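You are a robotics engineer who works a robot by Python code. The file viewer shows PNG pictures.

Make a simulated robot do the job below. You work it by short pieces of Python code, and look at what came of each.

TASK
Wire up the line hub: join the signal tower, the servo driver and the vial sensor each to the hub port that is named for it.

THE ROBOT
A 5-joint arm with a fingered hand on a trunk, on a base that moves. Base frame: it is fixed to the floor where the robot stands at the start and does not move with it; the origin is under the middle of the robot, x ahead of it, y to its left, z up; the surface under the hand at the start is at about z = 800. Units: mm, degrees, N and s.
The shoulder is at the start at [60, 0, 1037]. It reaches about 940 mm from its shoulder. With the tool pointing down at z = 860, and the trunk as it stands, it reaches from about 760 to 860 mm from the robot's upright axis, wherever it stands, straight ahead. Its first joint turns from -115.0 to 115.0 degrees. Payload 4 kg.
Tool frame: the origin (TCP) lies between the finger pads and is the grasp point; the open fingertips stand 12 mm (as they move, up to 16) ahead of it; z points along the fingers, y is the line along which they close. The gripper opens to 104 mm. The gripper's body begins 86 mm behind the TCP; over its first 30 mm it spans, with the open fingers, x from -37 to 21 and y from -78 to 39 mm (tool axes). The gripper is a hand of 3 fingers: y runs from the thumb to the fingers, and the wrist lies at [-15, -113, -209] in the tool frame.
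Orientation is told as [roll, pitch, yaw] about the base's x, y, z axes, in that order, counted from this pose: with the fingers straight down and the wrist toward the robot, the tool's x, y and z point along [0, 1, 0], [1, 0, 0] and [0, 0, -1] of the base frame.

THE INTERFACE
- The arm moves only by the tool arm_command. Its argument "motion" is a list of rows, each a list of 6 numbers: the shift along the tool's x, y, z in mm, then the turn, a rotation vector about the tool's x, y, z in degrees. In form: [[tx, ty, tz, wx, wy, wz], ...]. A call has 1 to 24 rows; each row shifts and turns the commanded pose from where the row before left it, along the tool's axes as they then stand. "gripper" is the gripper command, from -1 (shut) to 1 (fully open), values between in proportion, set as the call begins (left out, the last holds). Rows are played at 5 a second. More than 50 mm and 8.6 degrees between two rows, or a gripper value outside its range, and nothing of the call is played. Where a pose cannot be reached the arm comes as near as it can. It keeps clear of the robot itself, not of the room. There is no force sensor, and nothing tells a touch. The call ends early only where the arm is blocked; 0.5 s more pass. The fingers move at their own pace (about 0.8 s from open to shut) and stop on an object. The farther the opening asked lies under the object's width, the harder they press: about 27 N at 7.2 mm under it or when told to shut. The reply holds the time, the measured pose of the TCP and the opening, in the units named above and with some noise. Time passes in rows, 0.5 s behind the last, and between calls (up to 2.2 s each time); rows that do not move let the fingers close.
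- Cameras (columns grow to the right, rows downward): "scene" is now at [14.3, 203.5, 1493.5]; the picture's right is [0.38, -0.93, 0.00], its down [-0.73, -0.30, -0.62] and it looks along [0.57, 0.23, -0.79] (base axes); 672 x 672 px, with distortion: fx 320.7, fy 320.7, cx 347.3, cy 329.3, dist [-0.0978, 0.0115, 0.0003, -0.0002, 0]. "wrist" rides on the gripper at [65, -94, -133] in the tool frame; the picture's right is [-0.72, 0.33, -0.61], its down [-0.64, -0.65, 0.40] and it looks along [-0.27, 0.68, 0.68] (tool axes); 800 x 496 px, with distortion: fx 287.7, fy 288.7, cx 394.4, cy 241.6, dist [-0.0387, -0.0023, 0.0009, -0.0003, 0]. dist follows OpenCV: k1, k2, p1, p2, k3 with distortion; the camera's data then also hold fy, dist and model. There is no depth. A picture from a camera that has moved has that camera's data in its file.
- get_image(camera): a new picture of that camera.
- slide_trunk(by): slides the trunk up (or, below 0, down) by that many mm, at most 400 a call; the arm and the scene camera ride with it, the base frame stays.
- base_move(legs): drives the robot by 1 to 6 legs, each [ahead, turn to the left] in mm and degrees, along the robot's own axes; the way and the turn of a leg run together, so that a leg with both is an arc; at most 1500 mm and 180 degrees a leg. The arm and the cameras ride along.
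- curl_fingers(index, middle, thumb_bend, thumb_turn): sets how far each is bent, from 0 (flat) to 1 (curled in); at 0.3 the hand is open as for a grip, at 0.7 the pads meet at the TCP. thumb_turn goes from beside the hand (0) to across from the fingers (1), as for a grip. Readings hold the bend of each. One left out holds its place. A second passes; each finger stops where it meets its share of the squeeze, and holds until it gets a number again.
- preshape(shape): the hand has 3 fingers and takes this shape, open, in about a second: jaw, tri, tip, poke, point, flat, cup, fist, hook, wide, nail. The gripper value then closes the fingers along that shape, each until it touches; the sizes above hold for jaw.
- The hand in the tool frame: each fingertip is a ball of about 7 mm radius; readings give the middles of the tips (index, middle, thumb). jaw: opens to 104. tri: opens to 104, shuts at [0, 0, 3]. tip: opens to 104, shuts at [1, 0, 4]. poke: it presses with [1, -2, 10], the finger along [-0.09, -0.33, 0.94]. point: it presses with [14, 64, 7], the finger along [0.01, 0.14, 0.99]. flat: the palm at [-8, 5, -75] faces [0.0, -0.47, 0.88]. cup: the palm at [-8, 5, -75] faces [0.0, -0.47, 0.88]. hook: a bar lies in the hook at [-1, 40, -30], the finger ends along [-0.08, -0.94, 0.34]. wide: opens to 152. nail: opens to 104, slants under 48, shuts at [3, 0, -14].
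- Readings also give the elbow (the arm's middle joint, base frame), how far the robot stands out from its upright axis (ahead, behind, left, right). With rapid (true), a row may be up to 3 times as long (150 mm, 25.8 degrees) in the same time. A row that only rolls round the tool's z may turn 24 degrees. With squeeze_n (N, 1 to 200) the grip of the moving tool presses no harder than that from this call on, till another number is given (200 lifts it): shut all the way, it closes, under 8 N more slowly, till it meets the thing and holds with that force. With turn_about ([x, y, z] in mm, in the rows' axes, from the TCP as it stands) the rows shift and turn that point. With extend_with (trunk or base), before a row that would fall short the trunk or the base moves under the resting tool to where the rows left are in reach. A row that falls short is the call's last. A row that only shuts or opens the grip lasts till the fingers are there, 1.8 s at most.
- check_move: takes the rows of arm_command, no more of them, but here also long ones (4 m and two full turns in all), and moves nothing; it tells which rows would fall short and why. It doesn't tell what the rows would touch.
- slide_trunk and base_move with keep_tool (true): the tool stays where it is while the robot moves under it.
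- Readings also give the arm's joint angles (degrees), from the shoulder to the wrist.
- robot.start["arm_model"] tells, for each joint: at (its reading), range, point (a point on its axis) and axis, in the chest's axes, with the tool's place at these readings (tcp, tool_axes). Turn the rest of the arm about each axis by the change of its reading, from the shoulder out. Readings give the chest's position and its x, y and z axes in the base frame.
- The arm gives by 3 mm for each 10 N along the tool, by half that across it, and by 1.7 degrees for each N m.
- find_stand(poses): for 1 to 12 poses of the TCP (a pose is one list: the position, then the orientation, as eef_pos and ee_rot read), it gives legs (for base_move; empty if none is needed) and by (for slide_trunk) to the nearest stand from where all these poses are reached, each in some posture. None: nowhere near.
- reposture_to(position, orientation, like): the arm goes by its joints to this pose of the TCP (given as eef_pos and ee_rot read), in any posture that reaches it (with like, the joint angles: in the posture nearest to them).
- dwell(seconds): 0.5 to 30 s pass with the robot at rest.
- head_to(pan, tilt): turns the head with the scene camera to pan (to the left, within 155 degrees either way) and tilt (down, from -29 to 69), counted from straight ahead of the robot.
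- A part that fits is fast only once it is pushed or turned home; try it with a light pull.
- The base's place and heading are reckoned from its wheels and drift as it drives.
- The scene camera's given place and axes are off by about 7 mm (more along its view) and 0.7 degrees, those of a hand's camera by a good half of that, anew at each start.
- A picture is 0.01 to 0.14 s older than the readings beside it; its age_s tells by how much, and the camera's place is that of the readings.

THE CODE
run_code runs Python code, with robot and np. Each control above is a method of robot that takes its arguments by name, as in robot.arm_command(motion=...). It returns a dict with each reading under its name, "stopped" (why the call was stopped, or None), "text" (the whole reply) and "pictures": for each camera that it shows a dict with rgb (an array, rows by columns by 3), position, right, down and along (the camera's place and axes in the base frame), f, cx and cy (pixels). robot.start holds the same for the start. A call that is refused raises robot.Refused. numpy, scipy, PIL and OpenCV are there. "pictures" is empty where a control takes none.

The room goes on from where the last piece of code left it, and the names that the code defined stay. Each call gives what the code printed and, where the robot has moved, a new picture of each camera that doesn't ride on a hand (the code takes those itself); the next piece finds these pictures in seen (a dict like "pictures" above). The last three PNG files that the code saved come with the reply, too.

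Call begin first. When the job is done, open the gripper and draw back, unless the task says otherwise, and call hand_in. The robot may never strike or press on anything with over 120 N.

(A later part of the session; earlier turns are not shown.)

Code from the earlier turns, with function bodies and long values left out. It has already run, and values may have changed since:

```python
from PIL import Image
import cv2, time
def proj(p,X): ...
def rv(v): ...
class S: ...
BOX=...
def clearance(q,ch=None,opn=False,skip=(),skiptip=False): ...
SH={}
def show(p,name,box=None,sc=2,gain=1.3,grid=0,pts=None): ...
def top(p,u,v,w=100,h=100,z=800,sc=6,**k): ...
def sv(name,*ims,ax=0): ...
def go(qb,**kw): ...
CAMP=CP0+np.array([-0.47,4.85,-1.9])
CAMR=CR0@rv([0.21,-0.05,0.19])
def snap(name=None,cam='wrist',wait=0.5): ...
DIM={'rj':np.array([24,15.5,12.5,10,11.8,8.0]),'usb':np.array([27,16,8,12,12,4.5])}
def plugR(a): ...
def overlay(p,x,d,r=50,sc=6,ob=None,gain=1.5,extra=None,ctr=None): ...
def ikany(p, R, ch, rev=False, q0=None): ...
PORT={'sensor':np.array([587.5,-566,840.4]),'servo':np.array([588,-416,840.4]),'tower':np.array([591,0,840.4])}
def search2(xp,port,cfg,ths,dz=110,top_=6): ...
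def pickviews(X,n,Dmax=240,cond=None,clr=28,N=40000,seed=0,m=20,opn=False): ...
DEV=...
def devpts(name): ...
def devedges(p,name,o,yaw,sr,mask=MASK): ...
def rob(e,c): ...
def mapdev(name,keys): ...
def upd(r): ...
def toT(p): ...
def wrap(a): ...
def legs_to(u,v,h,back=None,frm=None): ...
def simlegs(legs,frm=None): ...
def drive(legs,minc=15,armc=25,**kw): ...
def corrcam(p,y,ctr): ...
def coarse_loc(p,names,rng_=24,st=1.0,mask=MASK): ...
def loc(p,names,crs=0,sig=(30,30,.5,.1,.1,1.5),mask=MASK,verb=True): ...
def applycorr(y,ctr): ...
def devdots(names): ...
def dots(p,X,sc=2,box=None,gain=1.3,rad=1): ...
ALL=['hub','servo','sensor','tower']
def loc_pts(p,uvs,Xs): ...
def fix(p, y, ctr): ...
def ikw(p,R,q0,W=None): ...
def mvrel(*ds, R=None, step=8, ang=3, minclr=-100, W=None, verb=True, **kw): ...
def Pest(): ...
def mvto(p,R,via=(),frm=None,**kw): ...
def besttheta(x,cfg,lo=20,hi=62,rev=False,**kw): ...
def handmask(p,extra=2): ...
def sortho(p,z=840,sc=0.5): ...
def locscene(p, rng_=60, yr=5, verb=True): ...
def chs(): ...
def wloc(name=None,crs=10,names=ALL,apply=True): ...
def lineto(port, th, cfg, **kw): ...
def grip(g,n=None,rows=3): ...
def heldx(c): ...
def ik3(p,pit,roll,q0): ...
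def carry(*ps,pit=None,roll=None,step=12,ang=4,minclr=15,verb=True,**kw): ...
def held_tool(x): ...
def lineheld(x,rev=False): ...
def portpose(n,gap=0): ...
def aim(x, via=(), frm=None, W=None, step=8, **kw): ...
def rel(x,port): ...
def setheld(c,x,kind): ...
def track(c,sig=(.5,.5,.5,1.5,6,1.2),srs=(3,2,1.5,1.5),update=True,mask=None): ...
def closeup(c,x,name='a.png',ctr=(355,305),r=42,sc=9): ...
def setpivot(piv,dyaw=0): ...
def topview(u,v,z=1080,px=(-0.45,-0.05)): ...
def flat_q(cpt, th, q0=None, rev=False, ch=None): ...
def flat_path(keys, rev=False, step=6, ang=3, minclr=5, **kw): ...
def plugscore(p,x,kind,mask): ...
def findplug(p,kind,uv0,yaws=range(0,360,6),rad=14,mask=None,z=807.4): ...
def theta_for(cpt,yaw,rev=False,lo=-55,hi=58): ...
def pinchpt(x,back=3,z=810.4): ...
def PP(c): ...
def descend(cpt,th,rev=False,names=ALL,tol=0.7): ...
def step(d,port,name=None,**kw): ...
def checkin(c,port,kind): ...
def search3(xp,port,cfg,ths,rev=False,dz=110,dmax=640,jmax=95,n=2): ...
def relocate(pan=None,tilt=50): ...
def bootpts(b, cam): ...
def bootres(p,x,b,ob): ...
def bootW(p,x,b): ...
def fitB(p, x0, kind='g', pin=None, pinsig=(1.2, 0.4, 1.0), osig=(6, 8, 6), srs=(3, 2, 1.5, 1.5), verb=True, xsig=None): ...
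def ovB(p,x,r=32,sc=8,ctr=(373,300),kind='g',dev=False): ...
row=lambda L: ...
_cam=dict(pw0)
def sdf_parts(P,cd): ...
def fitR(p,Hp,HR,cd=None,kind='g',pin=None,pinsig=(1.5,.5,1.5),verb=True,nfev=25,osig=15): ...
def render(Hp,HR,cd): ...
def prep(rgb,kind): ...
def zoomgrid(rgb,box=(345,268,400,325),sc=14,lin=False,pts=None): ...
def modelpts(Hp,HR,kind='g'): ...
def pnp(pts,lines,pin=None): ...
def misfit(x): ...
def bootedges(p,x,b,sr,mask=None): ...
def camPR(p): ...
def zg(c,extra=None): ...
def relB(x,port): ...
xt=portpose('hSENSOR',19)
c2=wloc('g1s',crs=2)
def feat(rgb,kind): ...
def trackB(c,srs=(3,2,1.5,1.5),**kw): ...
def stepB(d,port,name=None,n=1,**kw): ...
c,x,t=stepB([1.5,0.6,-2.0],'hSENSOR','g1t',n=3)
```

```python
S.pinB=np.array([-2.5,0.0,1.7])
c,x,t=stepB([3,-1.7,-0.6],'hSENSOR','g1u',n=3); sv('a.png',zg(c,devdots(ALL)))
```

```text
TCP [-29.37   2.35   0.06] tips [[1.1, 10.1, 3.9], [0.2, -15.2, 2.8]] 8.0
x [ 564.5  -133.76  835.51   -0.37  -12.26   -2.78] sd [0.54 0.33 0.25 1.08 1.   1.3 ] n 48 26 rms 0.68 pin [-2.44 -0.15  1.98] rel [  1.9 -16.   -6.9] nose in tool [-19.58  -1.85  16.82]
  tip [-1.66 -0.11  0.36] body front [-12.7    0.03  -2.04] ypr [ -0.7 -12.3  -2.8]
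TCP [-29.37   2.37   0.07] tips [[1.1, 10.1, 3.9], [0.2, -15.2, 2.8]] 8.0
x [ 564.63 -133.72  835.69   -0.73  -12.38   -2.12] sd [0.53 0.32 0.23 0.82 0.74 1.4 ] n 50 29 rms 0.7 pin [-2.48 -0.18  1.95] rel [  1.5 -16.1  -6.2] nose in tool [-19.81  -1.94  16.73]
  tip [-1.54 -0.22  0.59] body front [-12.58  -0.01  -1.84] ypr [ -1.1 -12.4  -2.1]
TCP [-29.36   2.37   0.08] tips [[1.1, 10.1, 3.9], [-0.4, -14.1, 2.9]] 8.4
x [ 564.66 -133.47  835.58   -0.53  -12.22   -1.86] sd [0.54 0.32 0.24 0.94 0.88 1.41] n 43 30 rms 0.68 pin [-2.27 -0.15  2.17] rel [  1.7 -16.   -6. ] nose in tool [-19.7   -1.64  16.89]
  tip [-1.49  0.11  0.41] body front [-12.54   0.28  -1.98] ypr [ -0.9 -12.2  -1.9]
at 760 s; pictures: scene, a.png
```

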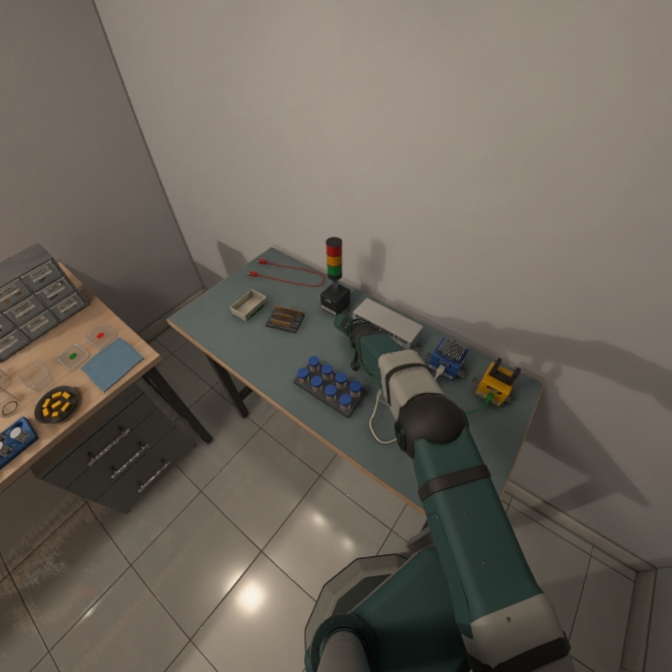

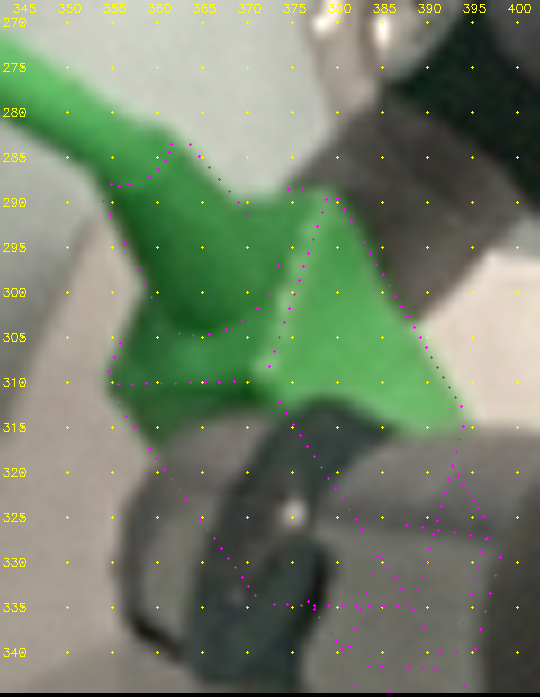

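```python
c,x,t=stepB([4.5,0,-0.2],'hSENSOR','g1v',n=2); sv('a.png',zg(c,devdots(ALL)))
```

```text
TCP [-27.63   2.61  -0.19] tips [[1.1, 10.1, 3.9], [1.7, -13.7, 2.1]] 8.4
x [ 566.41 -133.15  834.93   -2.32  -11.95    2.  ] sd [0.52 0.33 0.25 0.94 0.9  1.45] n 40 28 rms 0.73 pin [-2.68  0.07  2.54] rel [ -0.1 -15.8  -1.8] nose in tool [-19.44  -2.23  17.27]
  tip [ 0.26 -0.32 -0.35] body front [-10.79   0.2   -2.69] ypr [ -2.7 -12.    2. ]
TCP [-27.6    2.6   -0.19] tips [[1.1, 10.1, 3.9], [1.7, -13.7, 2.1]] 8.4
x [ 566.32 -133.05  834.81   -1.9   -11.7     0.84] sd [0.55 0.33 0.24 0.93 0.86 1.57] n 39 30 rms 0.68 pin [-2.77  0.05  2.61] rel [  0.3 -15.5  -3. ] nose in tool [-19.21  -1.98  17.37]
  tip [ 0.2  -0.04 -0.57] body front [-10.86   0.39  -2.86] ypr [ -2.3 -11.7   0.8]
at 764 s; pictures: scene, a.png
```

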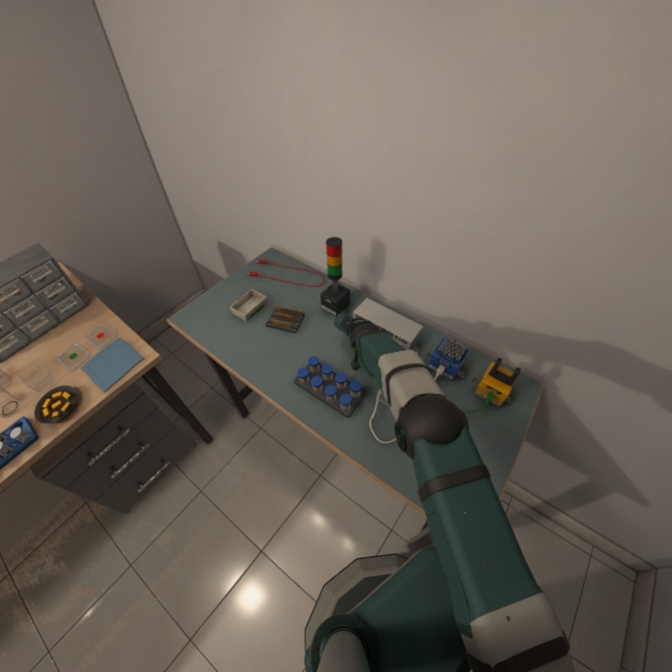

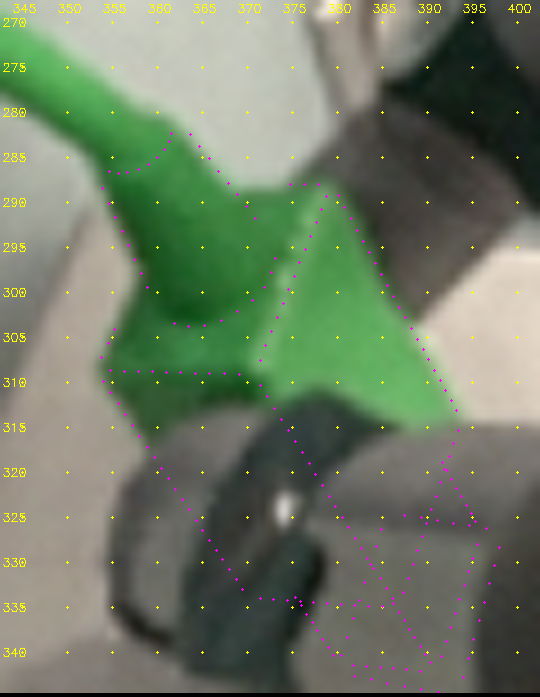

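```python
c,x,t=stepB([-0.8,0,2.5],'hSENSOR','g1w',n=1,step=0.8); a1=zg(c,devdots(ALL))
c,x,t=stepB([0,0,2.2],'hSENSOR','g1x',n=2,step=0.8); sv('a.png',a1,zg(c,devdots(ALL)),ax=1)
```

```text
TCP [-26.68   2.46   2.65] tips [[1.1, 10.1, 3.9], [1.7, -13.7, 2.1]] 8.4
x [ 567.22 -133.1   837.32   -2.18   -6.59    1.8 ] sd [0.51 0.34 0.24 0.8  0.61 1.21] n 39 29 rms 0.7 pin [-3.03  0.06  2.67] rel [ -0.4 -10.4  -2. ] nose in tool [-17.94  -2.17  19.29]
  tip [ 1.43 -0.23 -0.17] body front [-9.79  0.27 -1.47] ypr [-2.5 -6.6  1.8]
TCP [-26.43   2.29   4.47] tips [[1.1, 10.1, 3.9], [1.7, -13.7, 2.1]] 8.4
x [ 567.19 -133.24  838.96   -1.58   -3.2     1.42] sd [0.5  0.34 0.23 0.68 0.53 1.09] n 39 31 rms 0.71 pin [-2.96  0.08  2.65] rel [ 0.1 -7.1 -2.4] nose in tool [-16.89  -1.99  20.28]
  tip [ 1.53 -0.12  0.05] body front [-9.74  0.26 -0.58] ypr [-1.9 -3.2  1.4]
TCP [-26.46   2.29   4.49] tips [[1.1, 10.1, 3.9], [1.7, -13.7, 2.1]] 8.4
x [ 567.33 -133.27  839.02   -2.06   -3.72    1.44] sd [0.5  0.33 0.23 0.66 0.51 1.08] n 39 30 rms 0.67 pin [-3.15  0.09  2.63] rel [-0.4 -7.7 -2.3] nose in tool [-17.18  -2.18  20.18]
  tip [ 1.65 -0.35  0.33] body front [-9.61  0.13 -0.4 ] ypr [-2.4 -3.7  1.4]
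at 768 s; pictures: scene, a.png
```

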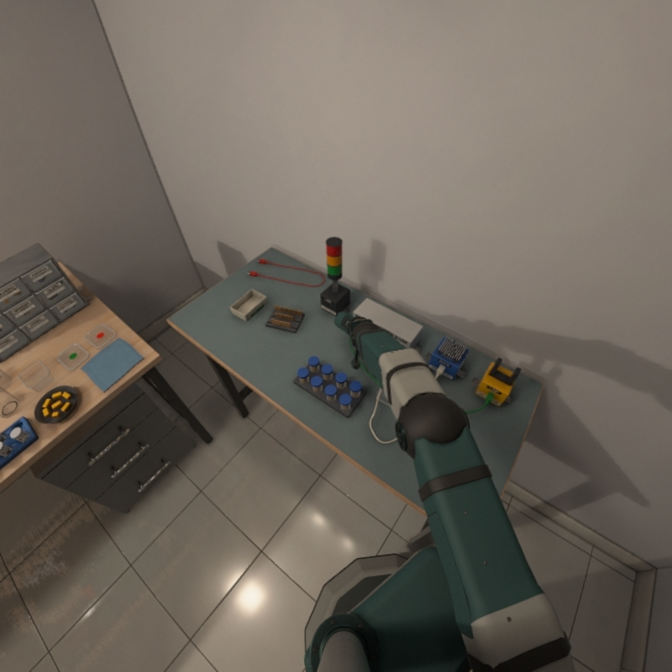

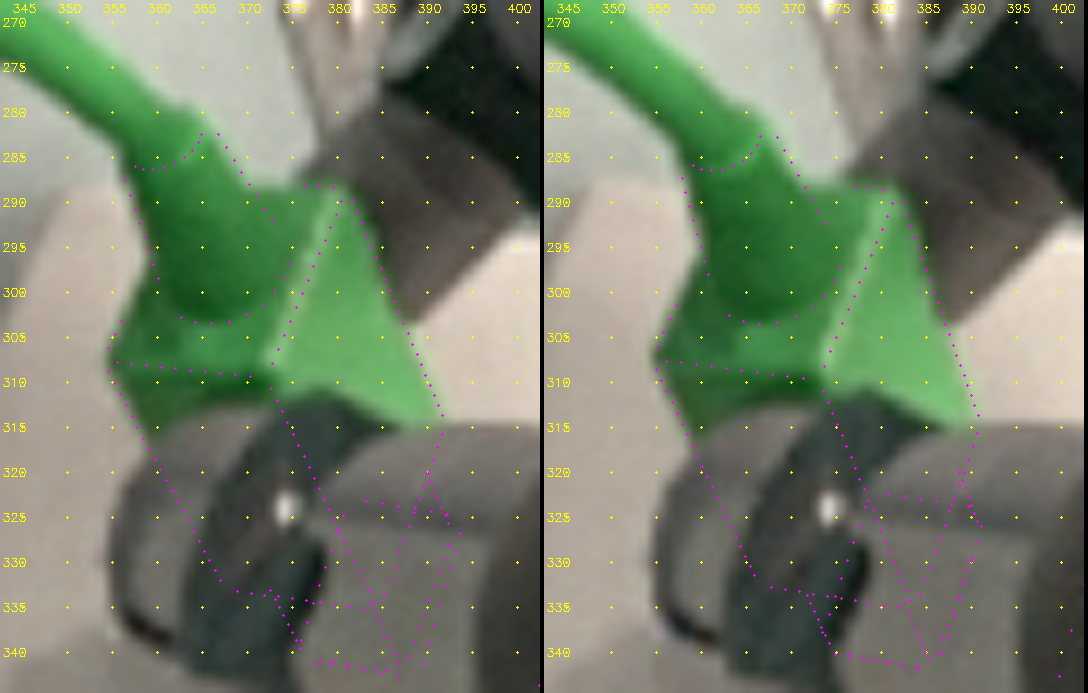

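```python
c,x,t=stepB([2.5,-0.3,0.8],'hSENSOR','g1y',n=1,step=1); a1=zg(c,devdots(ALL))
c,x,t=stepB([2.5,0,0],'hSENSOR','g1z',n=1,step=1); sv('a.png',a1,zg(c,devdots(ALL)),ax=1)
```

```text
TCP [-25.55   2.28   5.22] tips [[1.1, 10.1, 3.9], [1.7, -13.7, 2.1]] 8.6
x [ 567.34 -133.17  839.51   -1.66   -1.41    0.76] sd [0.51 0.33 0.23 0.71 0.52 1.03] n 40 30 rms 0.7 pin [-2.35  0.    2.72] rel [-0.  -5.3 -2.9] nose in tool [-15.77  -1.97  20.51]
  tip [ 1.71 -0.09 -0.15] body front [-9.58  0.31 -0.42] ypr [-2.  -1.4  0.8]
TCP [-23.46   2.02   5.09] tips [[1.1, 10.1, 3.9], [1.8, -14.3, 3.4]] 8.6
x [ 569.36 -133.55  839.45   -2.11   -1.89    0.35] sd [0.51 0.33 0.22 0.68 0.51 1.03] n 44 31 rms 0.69 pin [-2.08 -0.04  2.39] rel [-0.5 -5.7 -3.3] nose in tool [-15.85  -2.26  20.27]
  tip [ 3.72 -0.66 -0.01] body front [-7.57 -0.18 -0.38] ypr [-2.5 -1.9  0.4]
at 771 s; pictures: scene, a.png
```

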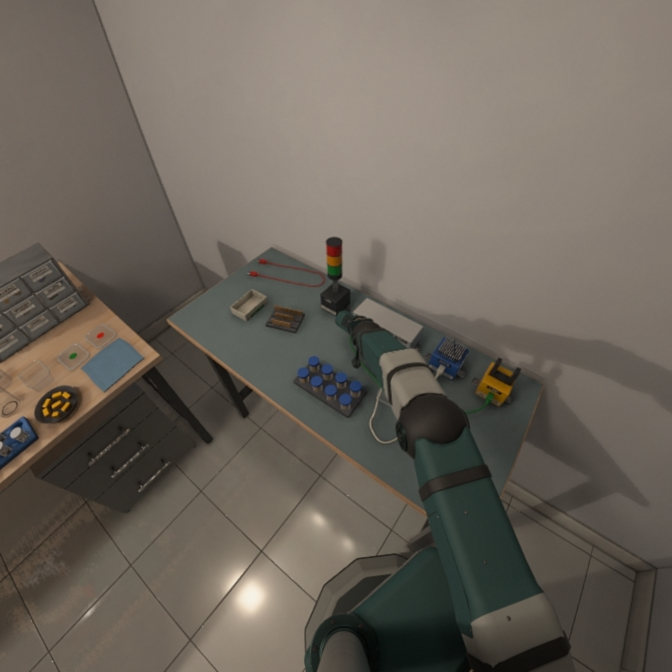

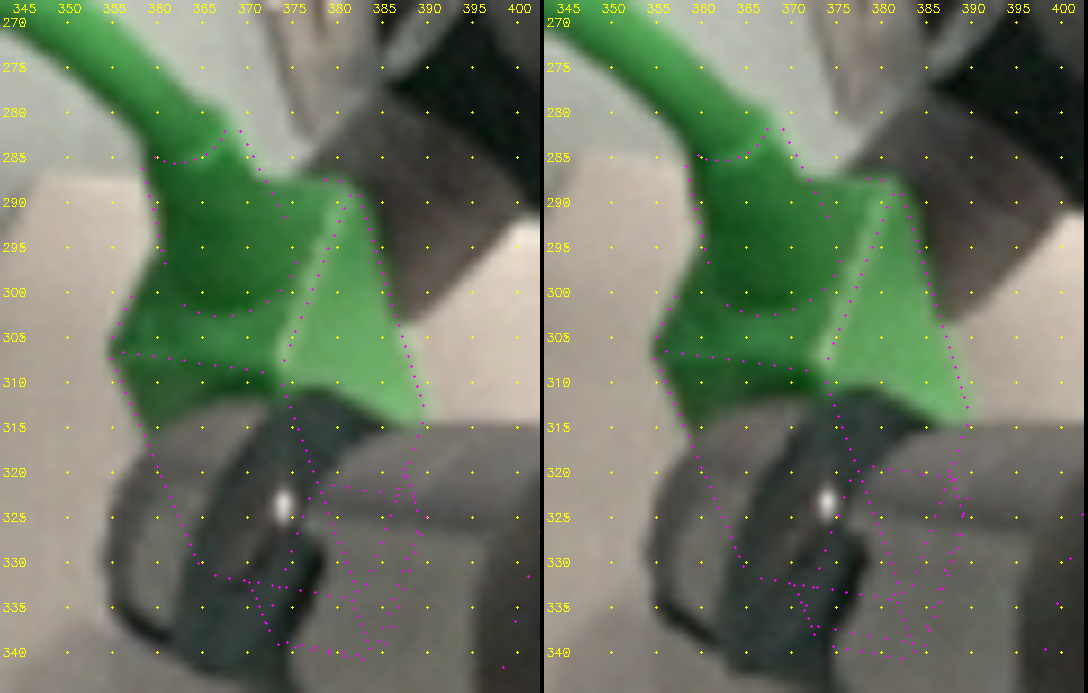

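```python
c,x,t=stepB([3,0,0.2],'hSENSOR','g1A',n=1,step=1); a1=zg(c,devdots(ALL))
c,x,t=stepB([3,0,0],'hSENSOR','g1B',n=1,step=1); sv('a.png',a1,zg(c,devdots(ALL)),ax=1)
```

```text
TCP [-21.71   2.03   5.81] tips [[1.1, 10.1, 3.9], [1.8, -14.3, 3.4]] 8.6
x [ 570.73 -133.46  840.03   -1.66   -0.57    1.16] sd [0.51 0.33 0.23 0.73 0.51 0.98] n 48 29 rms 0.65 pin [-1.66 -0.13  2.35] rel [-0.2 -4.4 -2.3] nose in tool [-15.14  -2.06  20.54]
  tip [ 5.11 -0.4   0.02] body front [-6.18 -0.   -0.09] ypr [-2.  -0.6  1.2]
TCP [-19.58   2.52   5.92] tips [[1.1, 10.1, 3.9], [1.8, -14.3, 3.4]] 8.6
x [ 571.99 -132.86  840.1    -2.01   -0.21    0.71] sd [0.52 0.32 0.22 0.71 0.49 0.93] n 48 30 rms 0.65 pin [-0.76 -0.29  2.31] rel [-0.3 -4.  -2.7] nose in tool [-14.36  -2.02  20.12]
  tip [ 6.37  0.05 -0.06] body front [-4.92  0.52 -0.1 ] ypr [-2.4 -0.2  0.7]
at 774 s; pictures: scene, a.png
```

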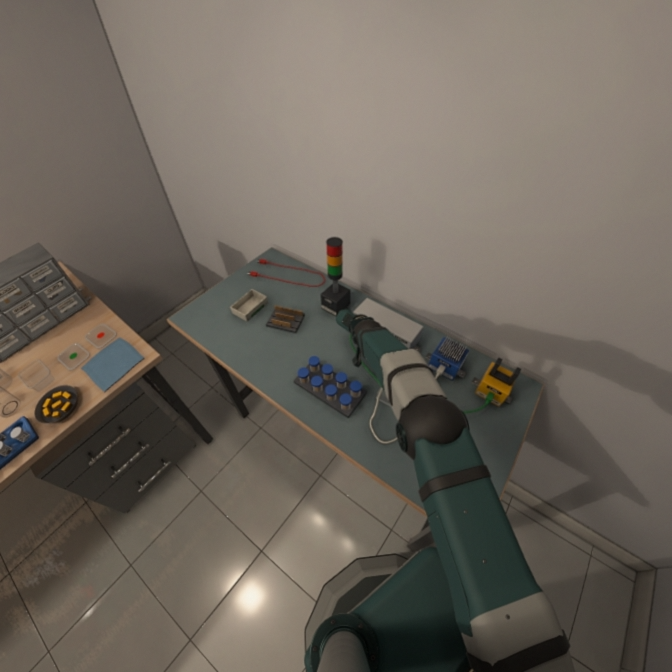

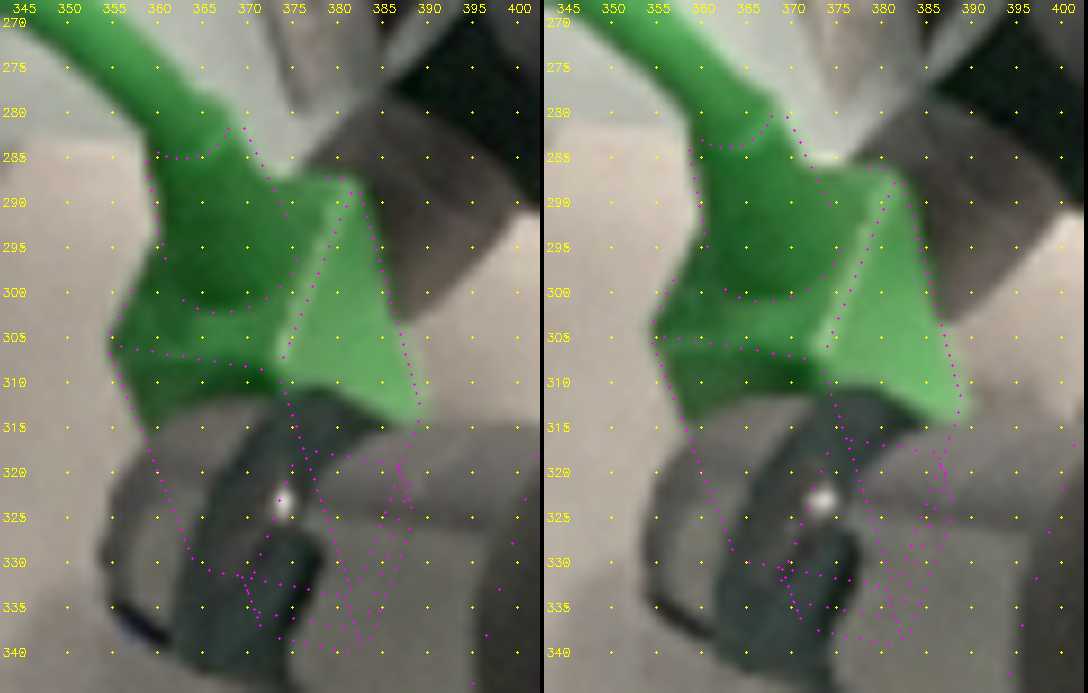

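```python
grip(-1,30,rows=4); S.pinB=np.array([-1,0,2.2])
c,x,t=stepB([0,0,0],'hSENSOR','g1C',n=1,step=1); a1=zg(c,devdots(ALL))
c,x,t=stepB([2.5,-0.3,-0.3],'hSENSOR','g1D',n=1,step=1); sv('a.png',a1,zg(c,devdots(ALL)),ax=1)
```

```text
grip -1 30 gap 7.4 [[1.1, 10.1, 3.9], [-9.2, -3.7, -59.2], [1.8, -14.7, 2.4]] None
TCP [-18.44   2.19   5.89] tips [[1.1, 10.1, 3.9], [1.8, -14.7, 2.4]] 7.4
x [ 572.82 -133.33  840.64   -2.3    -0.24   -1.18] sd [0.5  0.33 0.23 0.88 0.59 0.92] n 50 30 rms 0.68 pin [-0.58 -0.32  1.88] rel [-0.7 -4.  -4.6] nose in tool [-14.49  -2.28  19.48]
  tip [ 7.19 -0.55  0.49] body front [-4.1  -0.03  0.44] ypr [-2.7 -0.2 -1.2]
TCP [-16.13   2.1    5.72] tips [[1.1, 10.1, 3.9], [1.8, -14.7, 2.4]] 7.4
x [ 575.18 -133.43  840.62   -2.46   -0.4     1.43] sd [0.54 0.32 0.22 0.74 0.49 0.99] n 52 30 rms 0.64 pin [-0.69 -0.32  1.82] rel [-0.6 -3.9 -2. ] nose in tool [-14.58  -2.21  19.43]
  tip [ 9.55 -0.73  0.54] body front [-1.74 -0.17  0.46] ypr [-2.8 -0.4  1.4]
at 777 s; pictures: scene, a.png
```

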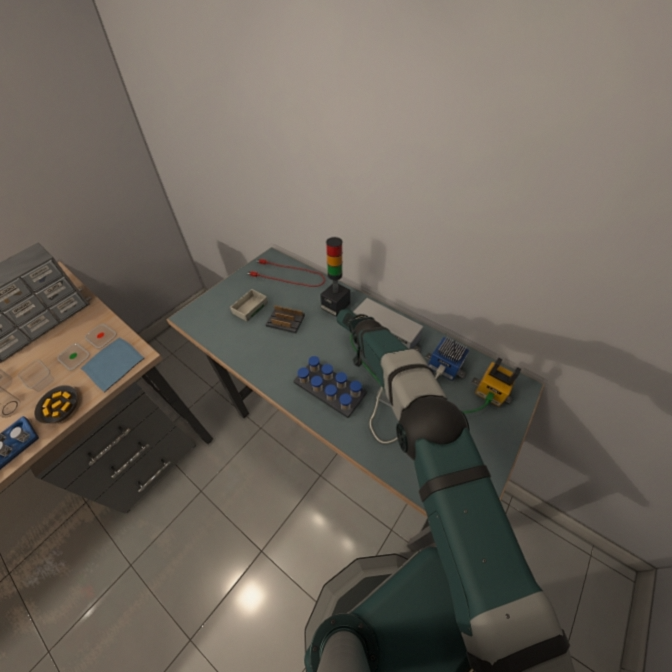

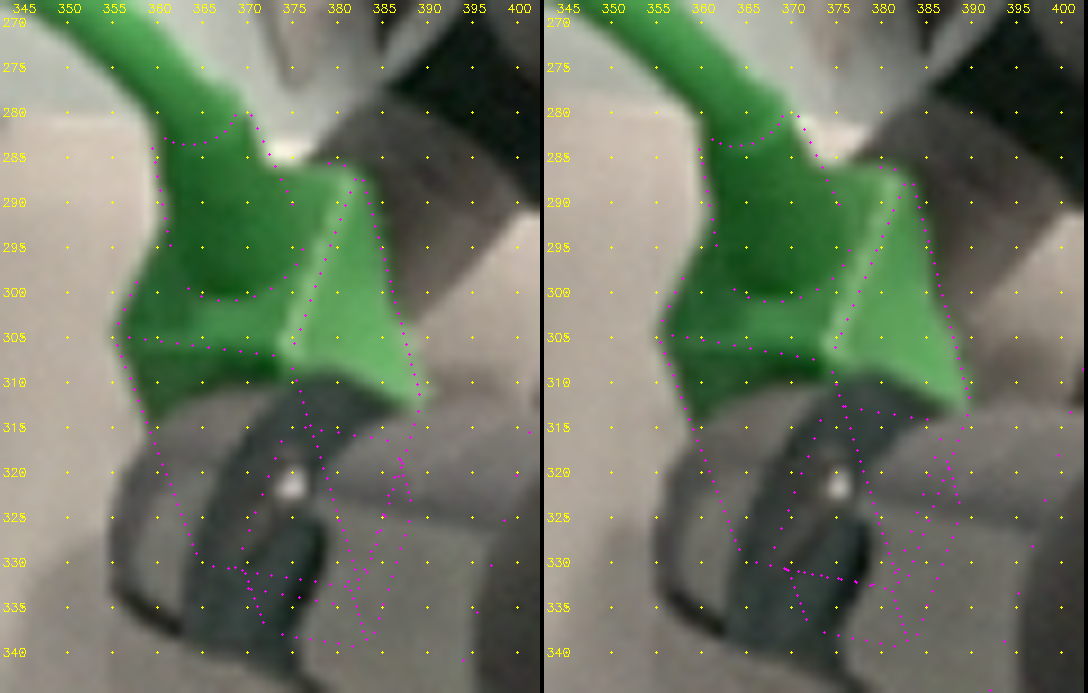

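```python
c,x,t=stepB([2.2,0,-0.3],'hSENSOR','g1E',n=1,step=1); a1=zg(c,devdots(ALL))
c,x,t=stepB([2.0,0,-0.2],'hSENSOR','g1F',n=1,step=1); sv('a.png',a1,zg(c,devdots(ALL)),ax=1)
```

```text
TCP [-15.54   2.12   6.05] tips [[1.7, 10.4, 3.9], [2.4, -13.6, 2.3]] 6.5
x [ 575.46 -133.28  840.62   -0.65   -0.06    0.16] sd [0.53 0.33 0.23 0.68 0.5  0.99] n 41 30 rms 0.67 pin [-0.67 -0.12  2.02] rel [ 1.1 -3.4 -3.4] nose in tool [-14.01  -1.5   19.59]
  tip [9.85 0.18 0.4 ] body front [-1.45  0.38  0.38] ypr [-1.  -0.1  0.2]
TCP [-15.11   1.83   6.26] tips [[1.7, 10.4, 3.9], [1.0, -14.3, 3.8]] 6.4
x [ 576.39 -133.49  840.54    0.11   -0.06    1.38] sd [0.6  0.32 0.23 0.75 0.51 1.04] n 56 31 rms 0.67 pin [-0.83 -0.17  2.19] rel [ 2.  -3.8 -2.1] nose in tool [-14.31  -1.07  20.06]
  tip [10.78  0.28  0.32] body front [-0.52  0.33  0.31] ypr [-0.3 -0.1  1.4]
at 779 s; pictures: scene, a.png
```

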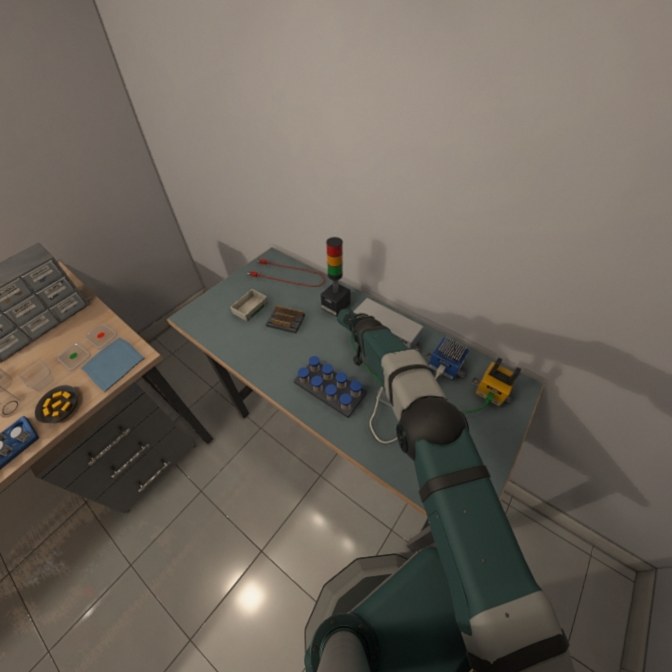

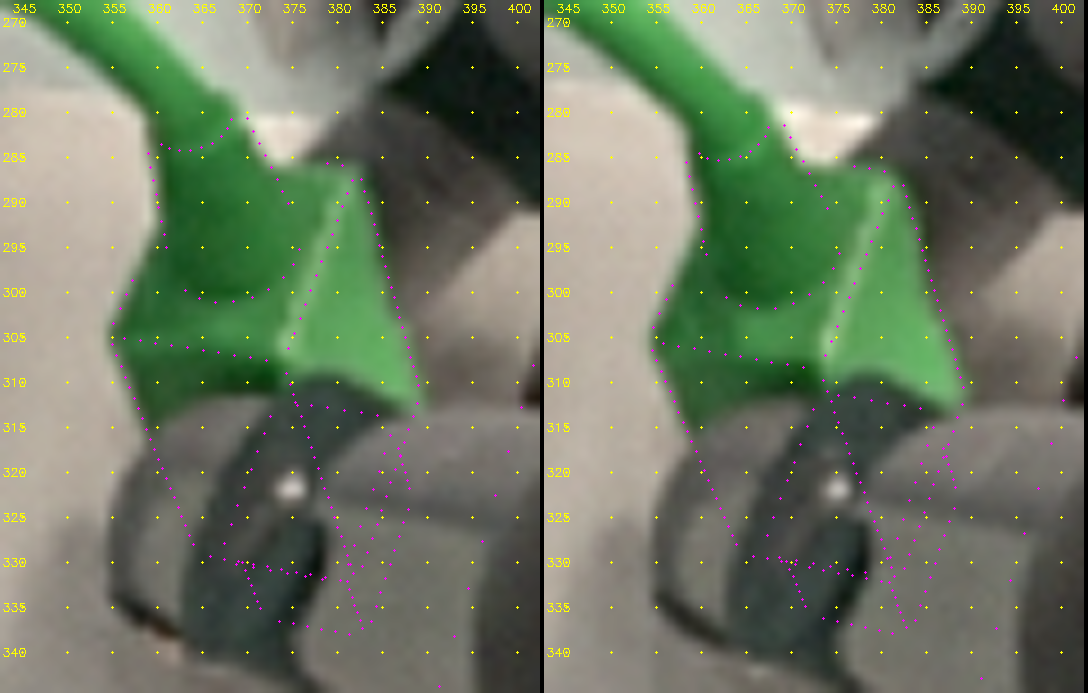

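```python
c,x,t=stepB([-7.5,0.2,1.0],'hSENSOR','g1G',n=1,step=1.5)
c,x,t=stepB([-2,0,0],'hSENSOR','g1H',n=1,step=1)
c,x,t=stepB([7.5,0,-0.8],'hSENSOR','g1I',n=1,step=1.5)
c,x,t=stepB([-5.5,0,0.8],'hSENSOR','g1J',n=1,step=1.5)
grip(-0.45,rows=4)
c=wloc('g1K',crs=2); a1=show(c,None,(335,265,415,345),sc=8,gain=1.8)
mvrel([-4,0,14],[-20,0,50])
c=wloc('g1L',crs=2); xx=checkin(c,'hSENSOR','g'); uv=proj(c,PORT['hSENSOR'])[0]
sv('a.png',a1,overlay(c,xx,DIM['g'],r=40,sc=8,extra=devdots(ALL)),ax=1); show(c,'b.png',sc=1.6)
```

```text
TCP [-16.3    1.29   5.67] tips [[1.7, 10.4, 3.9], [0.3, -14.2, 2.7]] 6.5
x [ 576.22 -134.08  840.55    1.8    -0.03   -1.13] sd [0.54 0.33 0.23 0.75 0.51 0.95] n 46 29 rms 0.65 pin [-1.7  -0.14  1.83] rel [ 3.6 -3.5 -4.9] nose in tool [-15.36  -0.43  20.32]
  tip [10.6   0.39  0.32] body front [-0.69  0.11  0.31] ypr [ 1.4 -0.  -1.1]
TCP [-17.12   1.17   5.54] tips [[1.2, 9.8, 5.6], [-1.1, -14.1, 0.8]] 6.4
x [ 575.93 -134.42  840.68    1.27    0.08   -2.05] sd [0.54 0.33 0.23 0.68 0.48 0.96] n 49 29 rms 0.63 pin [-1.84 -0.13  2.04] rel [ 3.1 -3.4 -5.9] nose in tool [-15.93  -0.81  20.5 ]
  tip [10.31 -0.16  0.4 ] body front [-0.99 -0.34  0.42] ypr [ 0.9  0.1 -2.1]
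TCP [-15.44   1.52   6.1 ] tips [[1.7, 9.7, 5.0], [0.4, -14.2, 2.7]] 6.5
x [ 576.82 -133.94  840.49    0.1    -0.46   -0.22] sd [0.54 0.33 0.23 0.73 0.51 0.98] n 53 30 rms 0.63 pin [-1.   -0.33  2.48] rel [ 1.9 -4.  -3.7] nose in tool [-15.    -1.21  20.41]
  tip [11.21 -0.18  0.43] body front [-0.09 -0.13  0.34] ypr [-0.3 -0.5 -0.2]
TCP [-16.32   1.67   6.33] tips [[1.7, 9.7, 5.0], [0.4, -14.2, 2.7]] 6.3
x [ 576.23 -133.99  840.73    0.79   -0.21   -0.88] sd [0.59 0.33 0.23 0.8  0.53 1.07] n 46 29 rms 0.64 pin [-1.29 -0.18  2.28] rel [ 2.5 -3.7 -4.6] nose in tool [-15.18  -1.17  20.64]
  tip [10.62  0.07  0.57] body front [-0.68 -0.02  0.53] ypr [ 0.4 -0.2 -0.9]
grip -0.45 None gap 29.1 [[-0.2, 21.8, 4.4], [-7.8, -4.4, -48.7], [0.1, -23.4, 3.0]] None
loc [-0.235 -0.006 -0.567  0.069 -0.002  0.124] sd [0.24 0.05 0.09 0.05 0.1  0.1 ] n [91, 0, 0, 65] rms 0.49
base now [ -45.483 -729.845  -17.794]
mv [-20.   0.  50.] rot err [0.3 0.4 0.7] clr (np.float64(28.1), 'hub', 6) p [ 553.563 -133.348  898.2  ] gap 29.1
loc [ 0.609  0.094 -0.241  0.08   0.005 -0.098] sd [0.21 0.09 0.11 0.06 0.09 0.08] n [169, 0, 0, 66] rms 0.46
base now [ -45.89  -728.727  -17.891]
nose(8mm) to port [8.48 0.02 0.04] ypr [-0.4 -0.7 -0.8]
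hSENSOR body gap -0.48
at 790 s; pictures: scene, a.png, b.png
```

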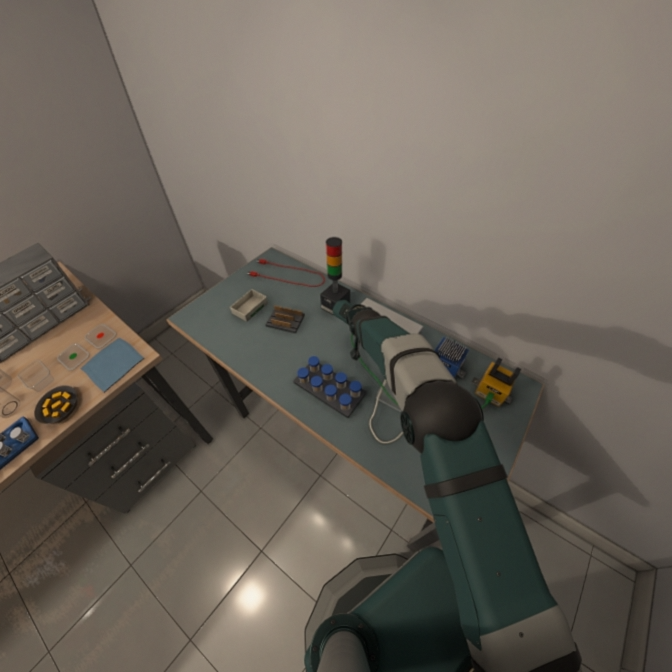

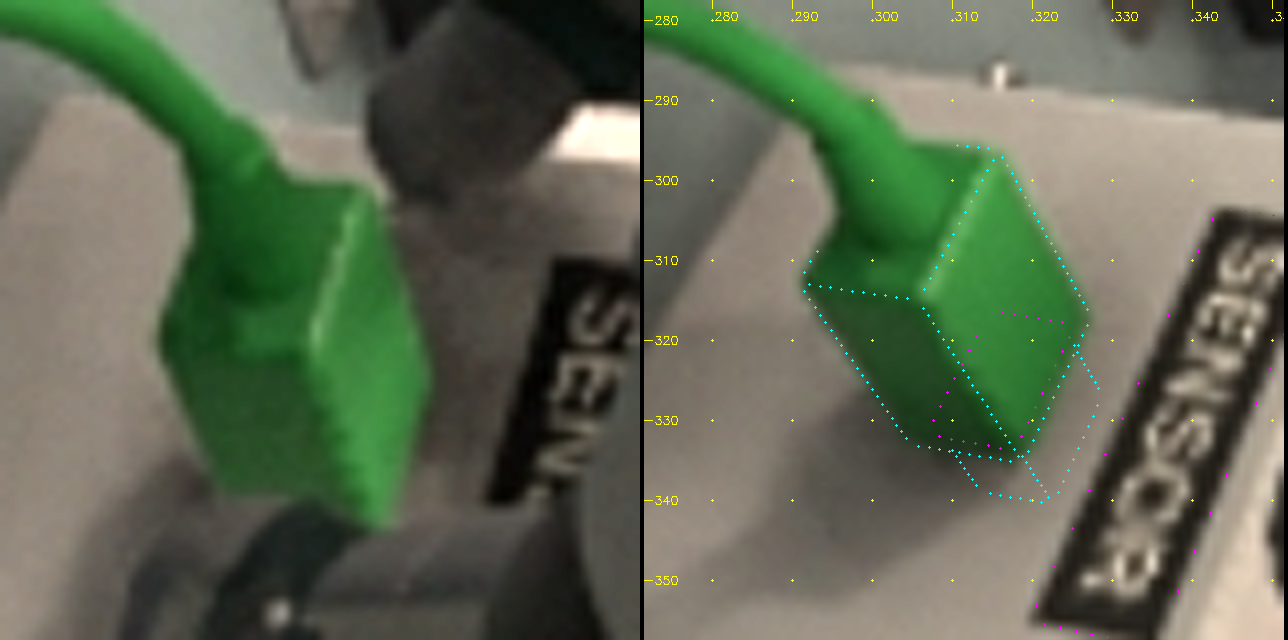

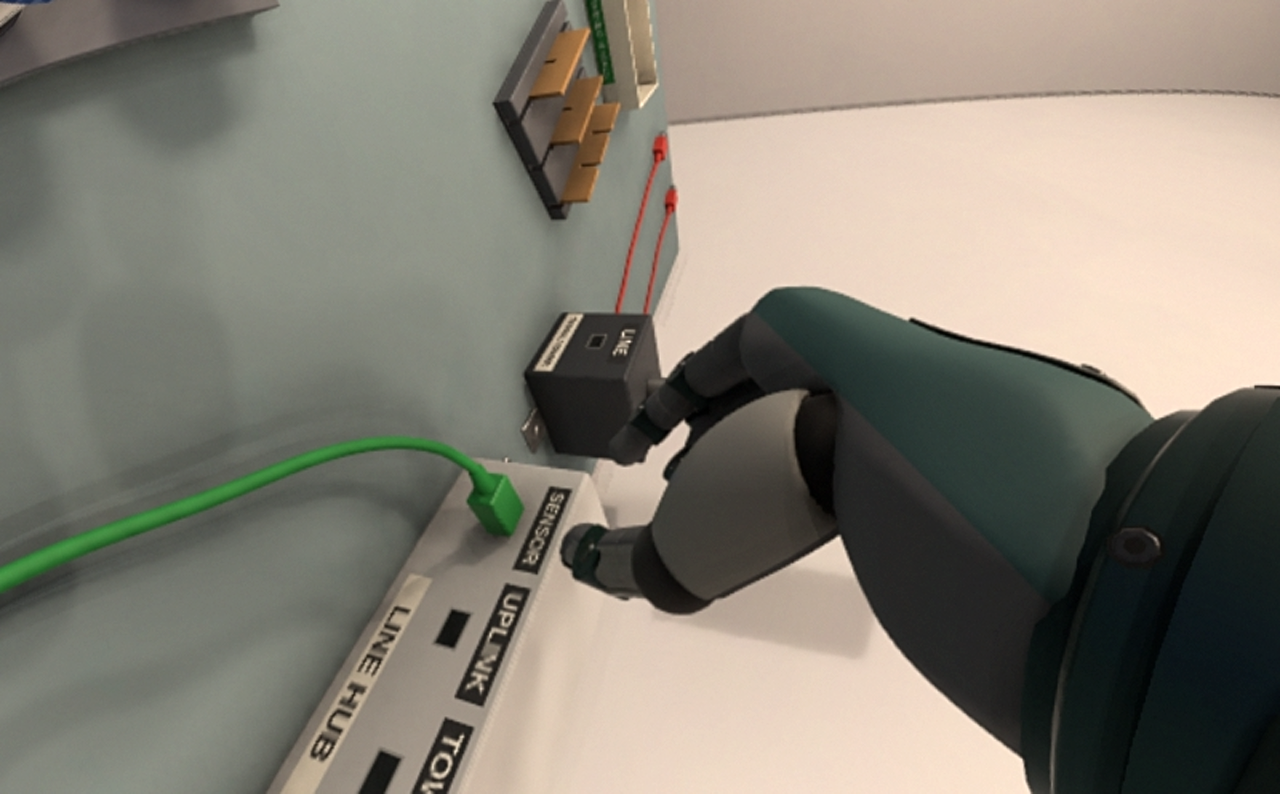

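```python
DEV['hub']['R']=DEV['hub']['R'][1:]
BOX['pg1']=([545,-144,825],[590,-124,850])
mvrel([-20,-30,90],step=15)
q=topview(450,-380,1130); print(q,clearance(q)); go(q,opn=False)
c=wloc('top5',crs=5); show(c,'a.png',sc=1.9)
ks=[k for k in SH if k.startswith('top')]; print(ks)
sv('b.png',top(SH['top4'],440,-330,340,340,z=830,sc=2.2,grid=50),top(c,440,-330,340,340,z=830,sc=2.2,grid=50),ax=1)
```

```text
mv [-20. -30.  90.] rot err [-0.1 -0.1 -0.2] clr (np.float64(81.0), 'vials', 13) p [ 535.538 -163.804  987.5  ] gap 29.1
[-53.537  52.779  61.23   58.732 -41.077] (np.float64(95.8), 'fins', 4)
q [-53.6  53.1  60.5  59.4 -41.4] err [-0.063  0.321 -0.73   0.668 -0.323] p [ 527.819 -390.537  975.   ] clr (np.float64(88.0), 'fins', 0)
loc [-0.458 -0.412 -0.979  0.118  0.005 -0.166] sd [0.23 0.42 0.39 0.09 0.09 0.06] n [74, 0, 51, 0] rms 0.55
base now [ -47.327 -727.474  -18.058]
['top1', 'top2', 'top3', 'top4', 'top5']
at 796 s; pictures: scene, a.png, b.png
```

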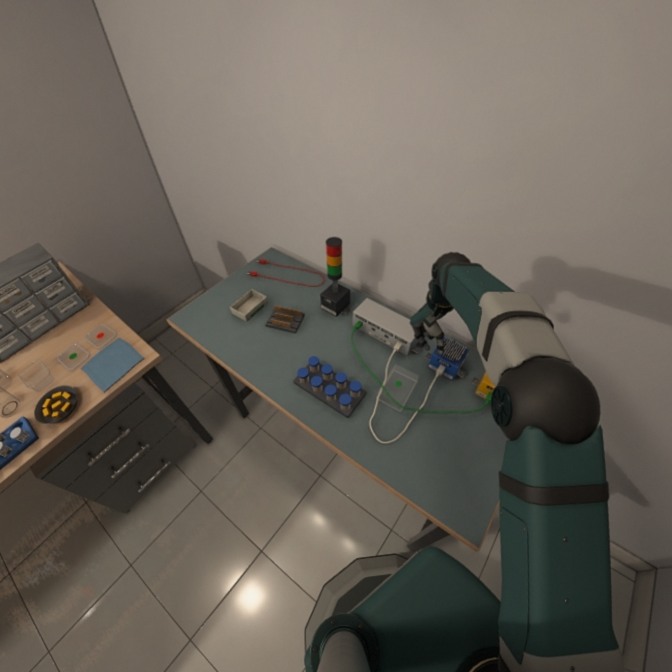

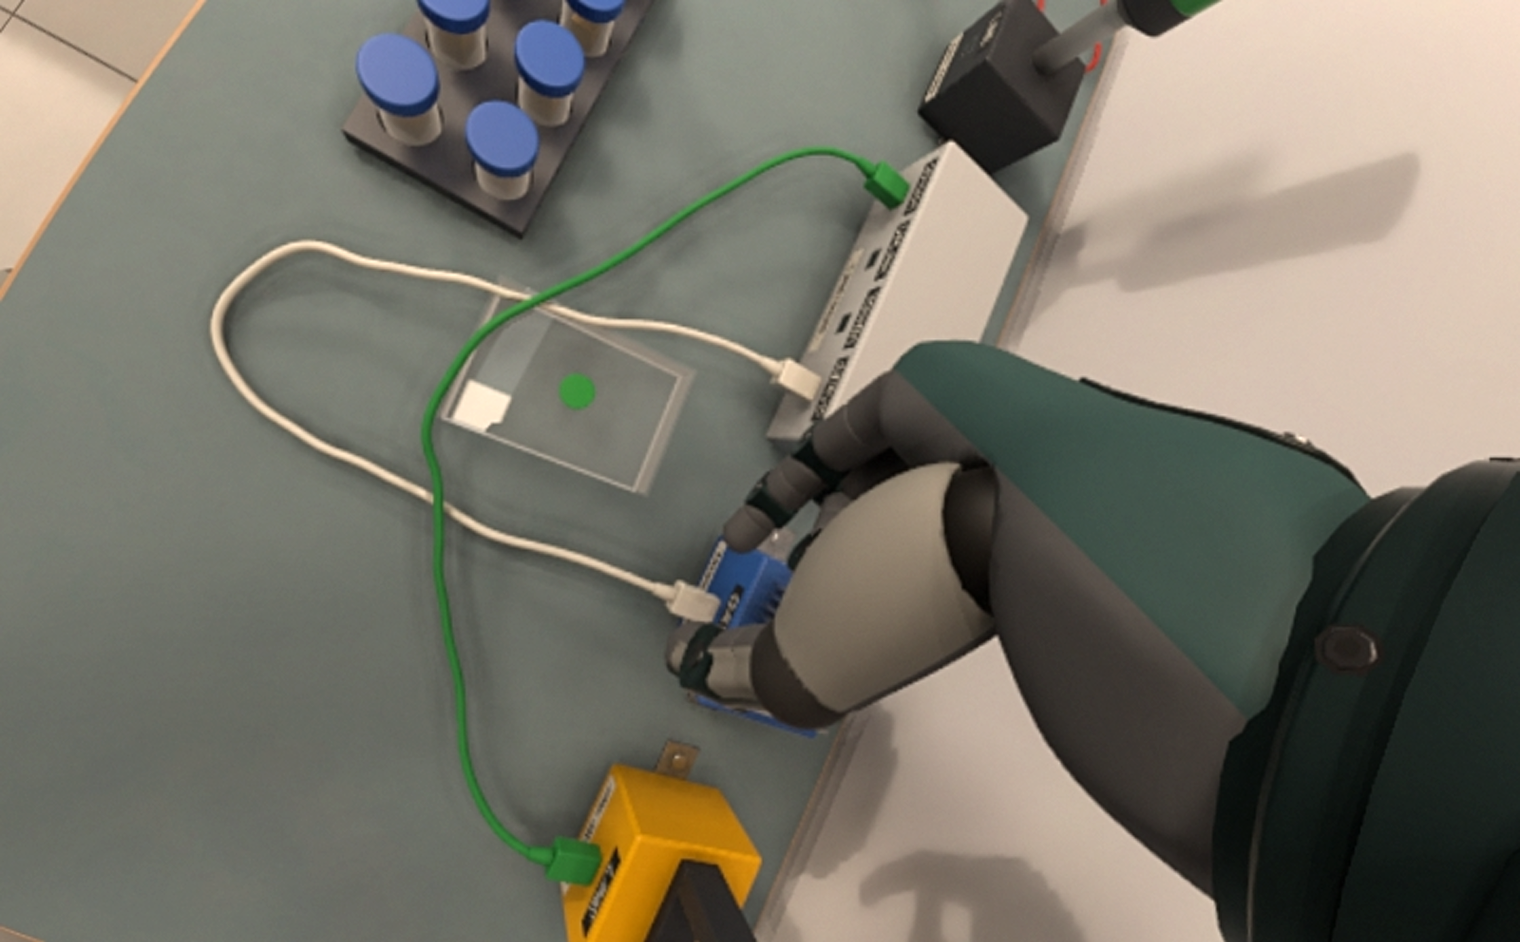

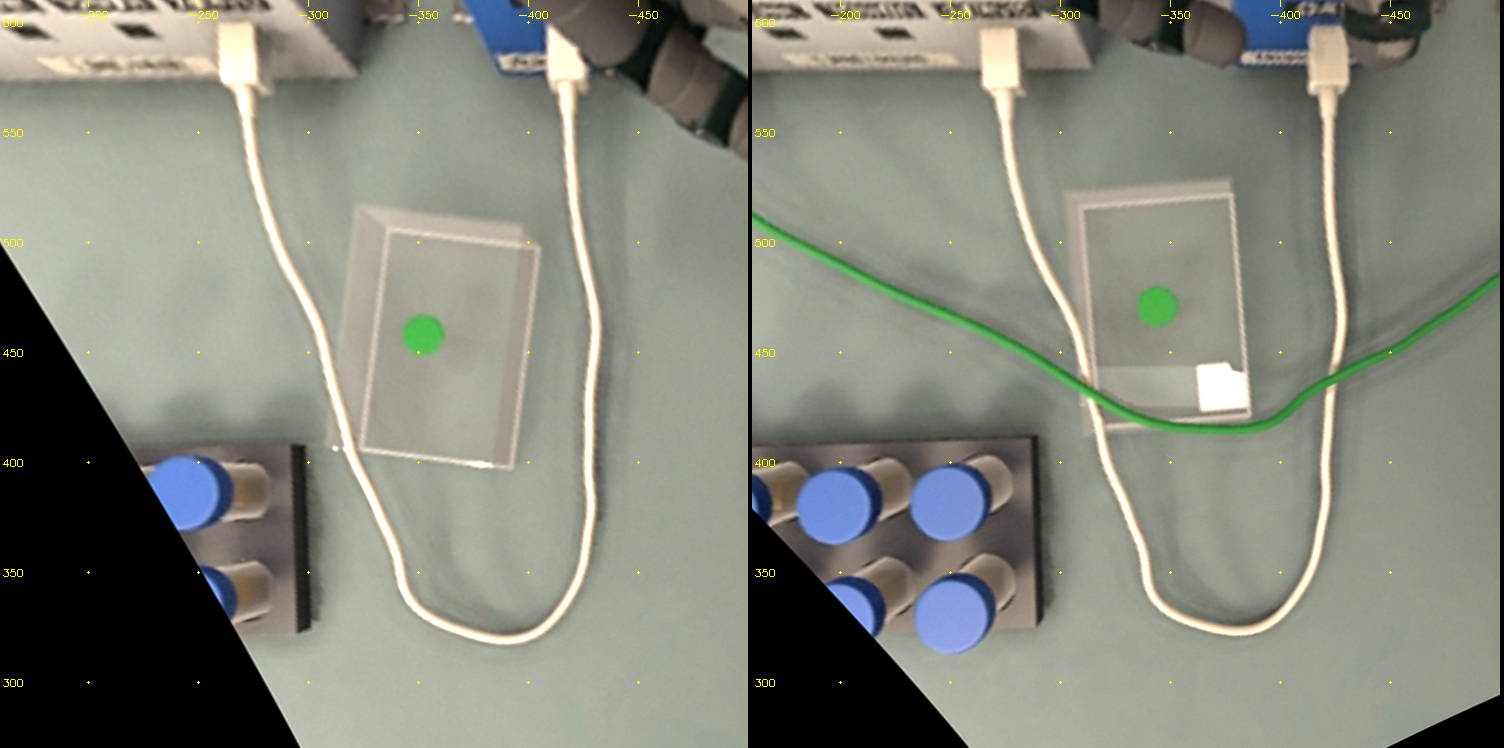

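```python
ks=list(SH.keys()); out=[]
for k in ks:
    p=SH[k]
    if p['rgb'].shape[1]!=800: continue
    X=np.array([455,-350,830.]); d=X-p['position']; 
    if d@p['along']<=0: continue
    uv=proj(p,X)[0]; steep=-d[2]/np.linalg.norm(d)
    if 40<uv[0]<380 and 40<uv[1]<456 and steep>.6: out.append((k,round(steep,2),uv.round().tolist()))
print(out[:14])
ims=[top(SH[k],455,-350,200,200,z=830,sc=2.5,grid=50) for k,_,_ in out[:2]]+[top(c,455,-350,200,200,z=830,sc=2.5,grid=50)]
sv('a.png',*ims,ax=1)
s0=toT(robot.start['pictures']['scene']) if False else None
Image.fromarray(robot.start['pictures']['scene']['rgb']).resize((1344,1344),Image.BICUBIC).save('b.png')
```

```text
[('c3', np.float64(0.81), [50.0, 265.0]), ('c8', np.float64(0.71), [260.0, 446.0]), ('c11', np.float64(0.8), [375.0, 446.0]), ('w1top', np.float64(0.75), [217.0, 309.0]), ('top1', np.float64(0.91), [93.0, 182.0]), ('top2', np.float64(0.89), [113.0, 109.0]), ('top4', np.float64(0.91), [351.0, 127.0]), ('g1m', np.float64(0.95), [288.0, 120.0]), ('g1n', np.float64(0.66), [267.0, 221.0]), ('top5', np.float64(1.0), [286.0, 203.0])]
at 796 s; pictures: a.png, b.png
```

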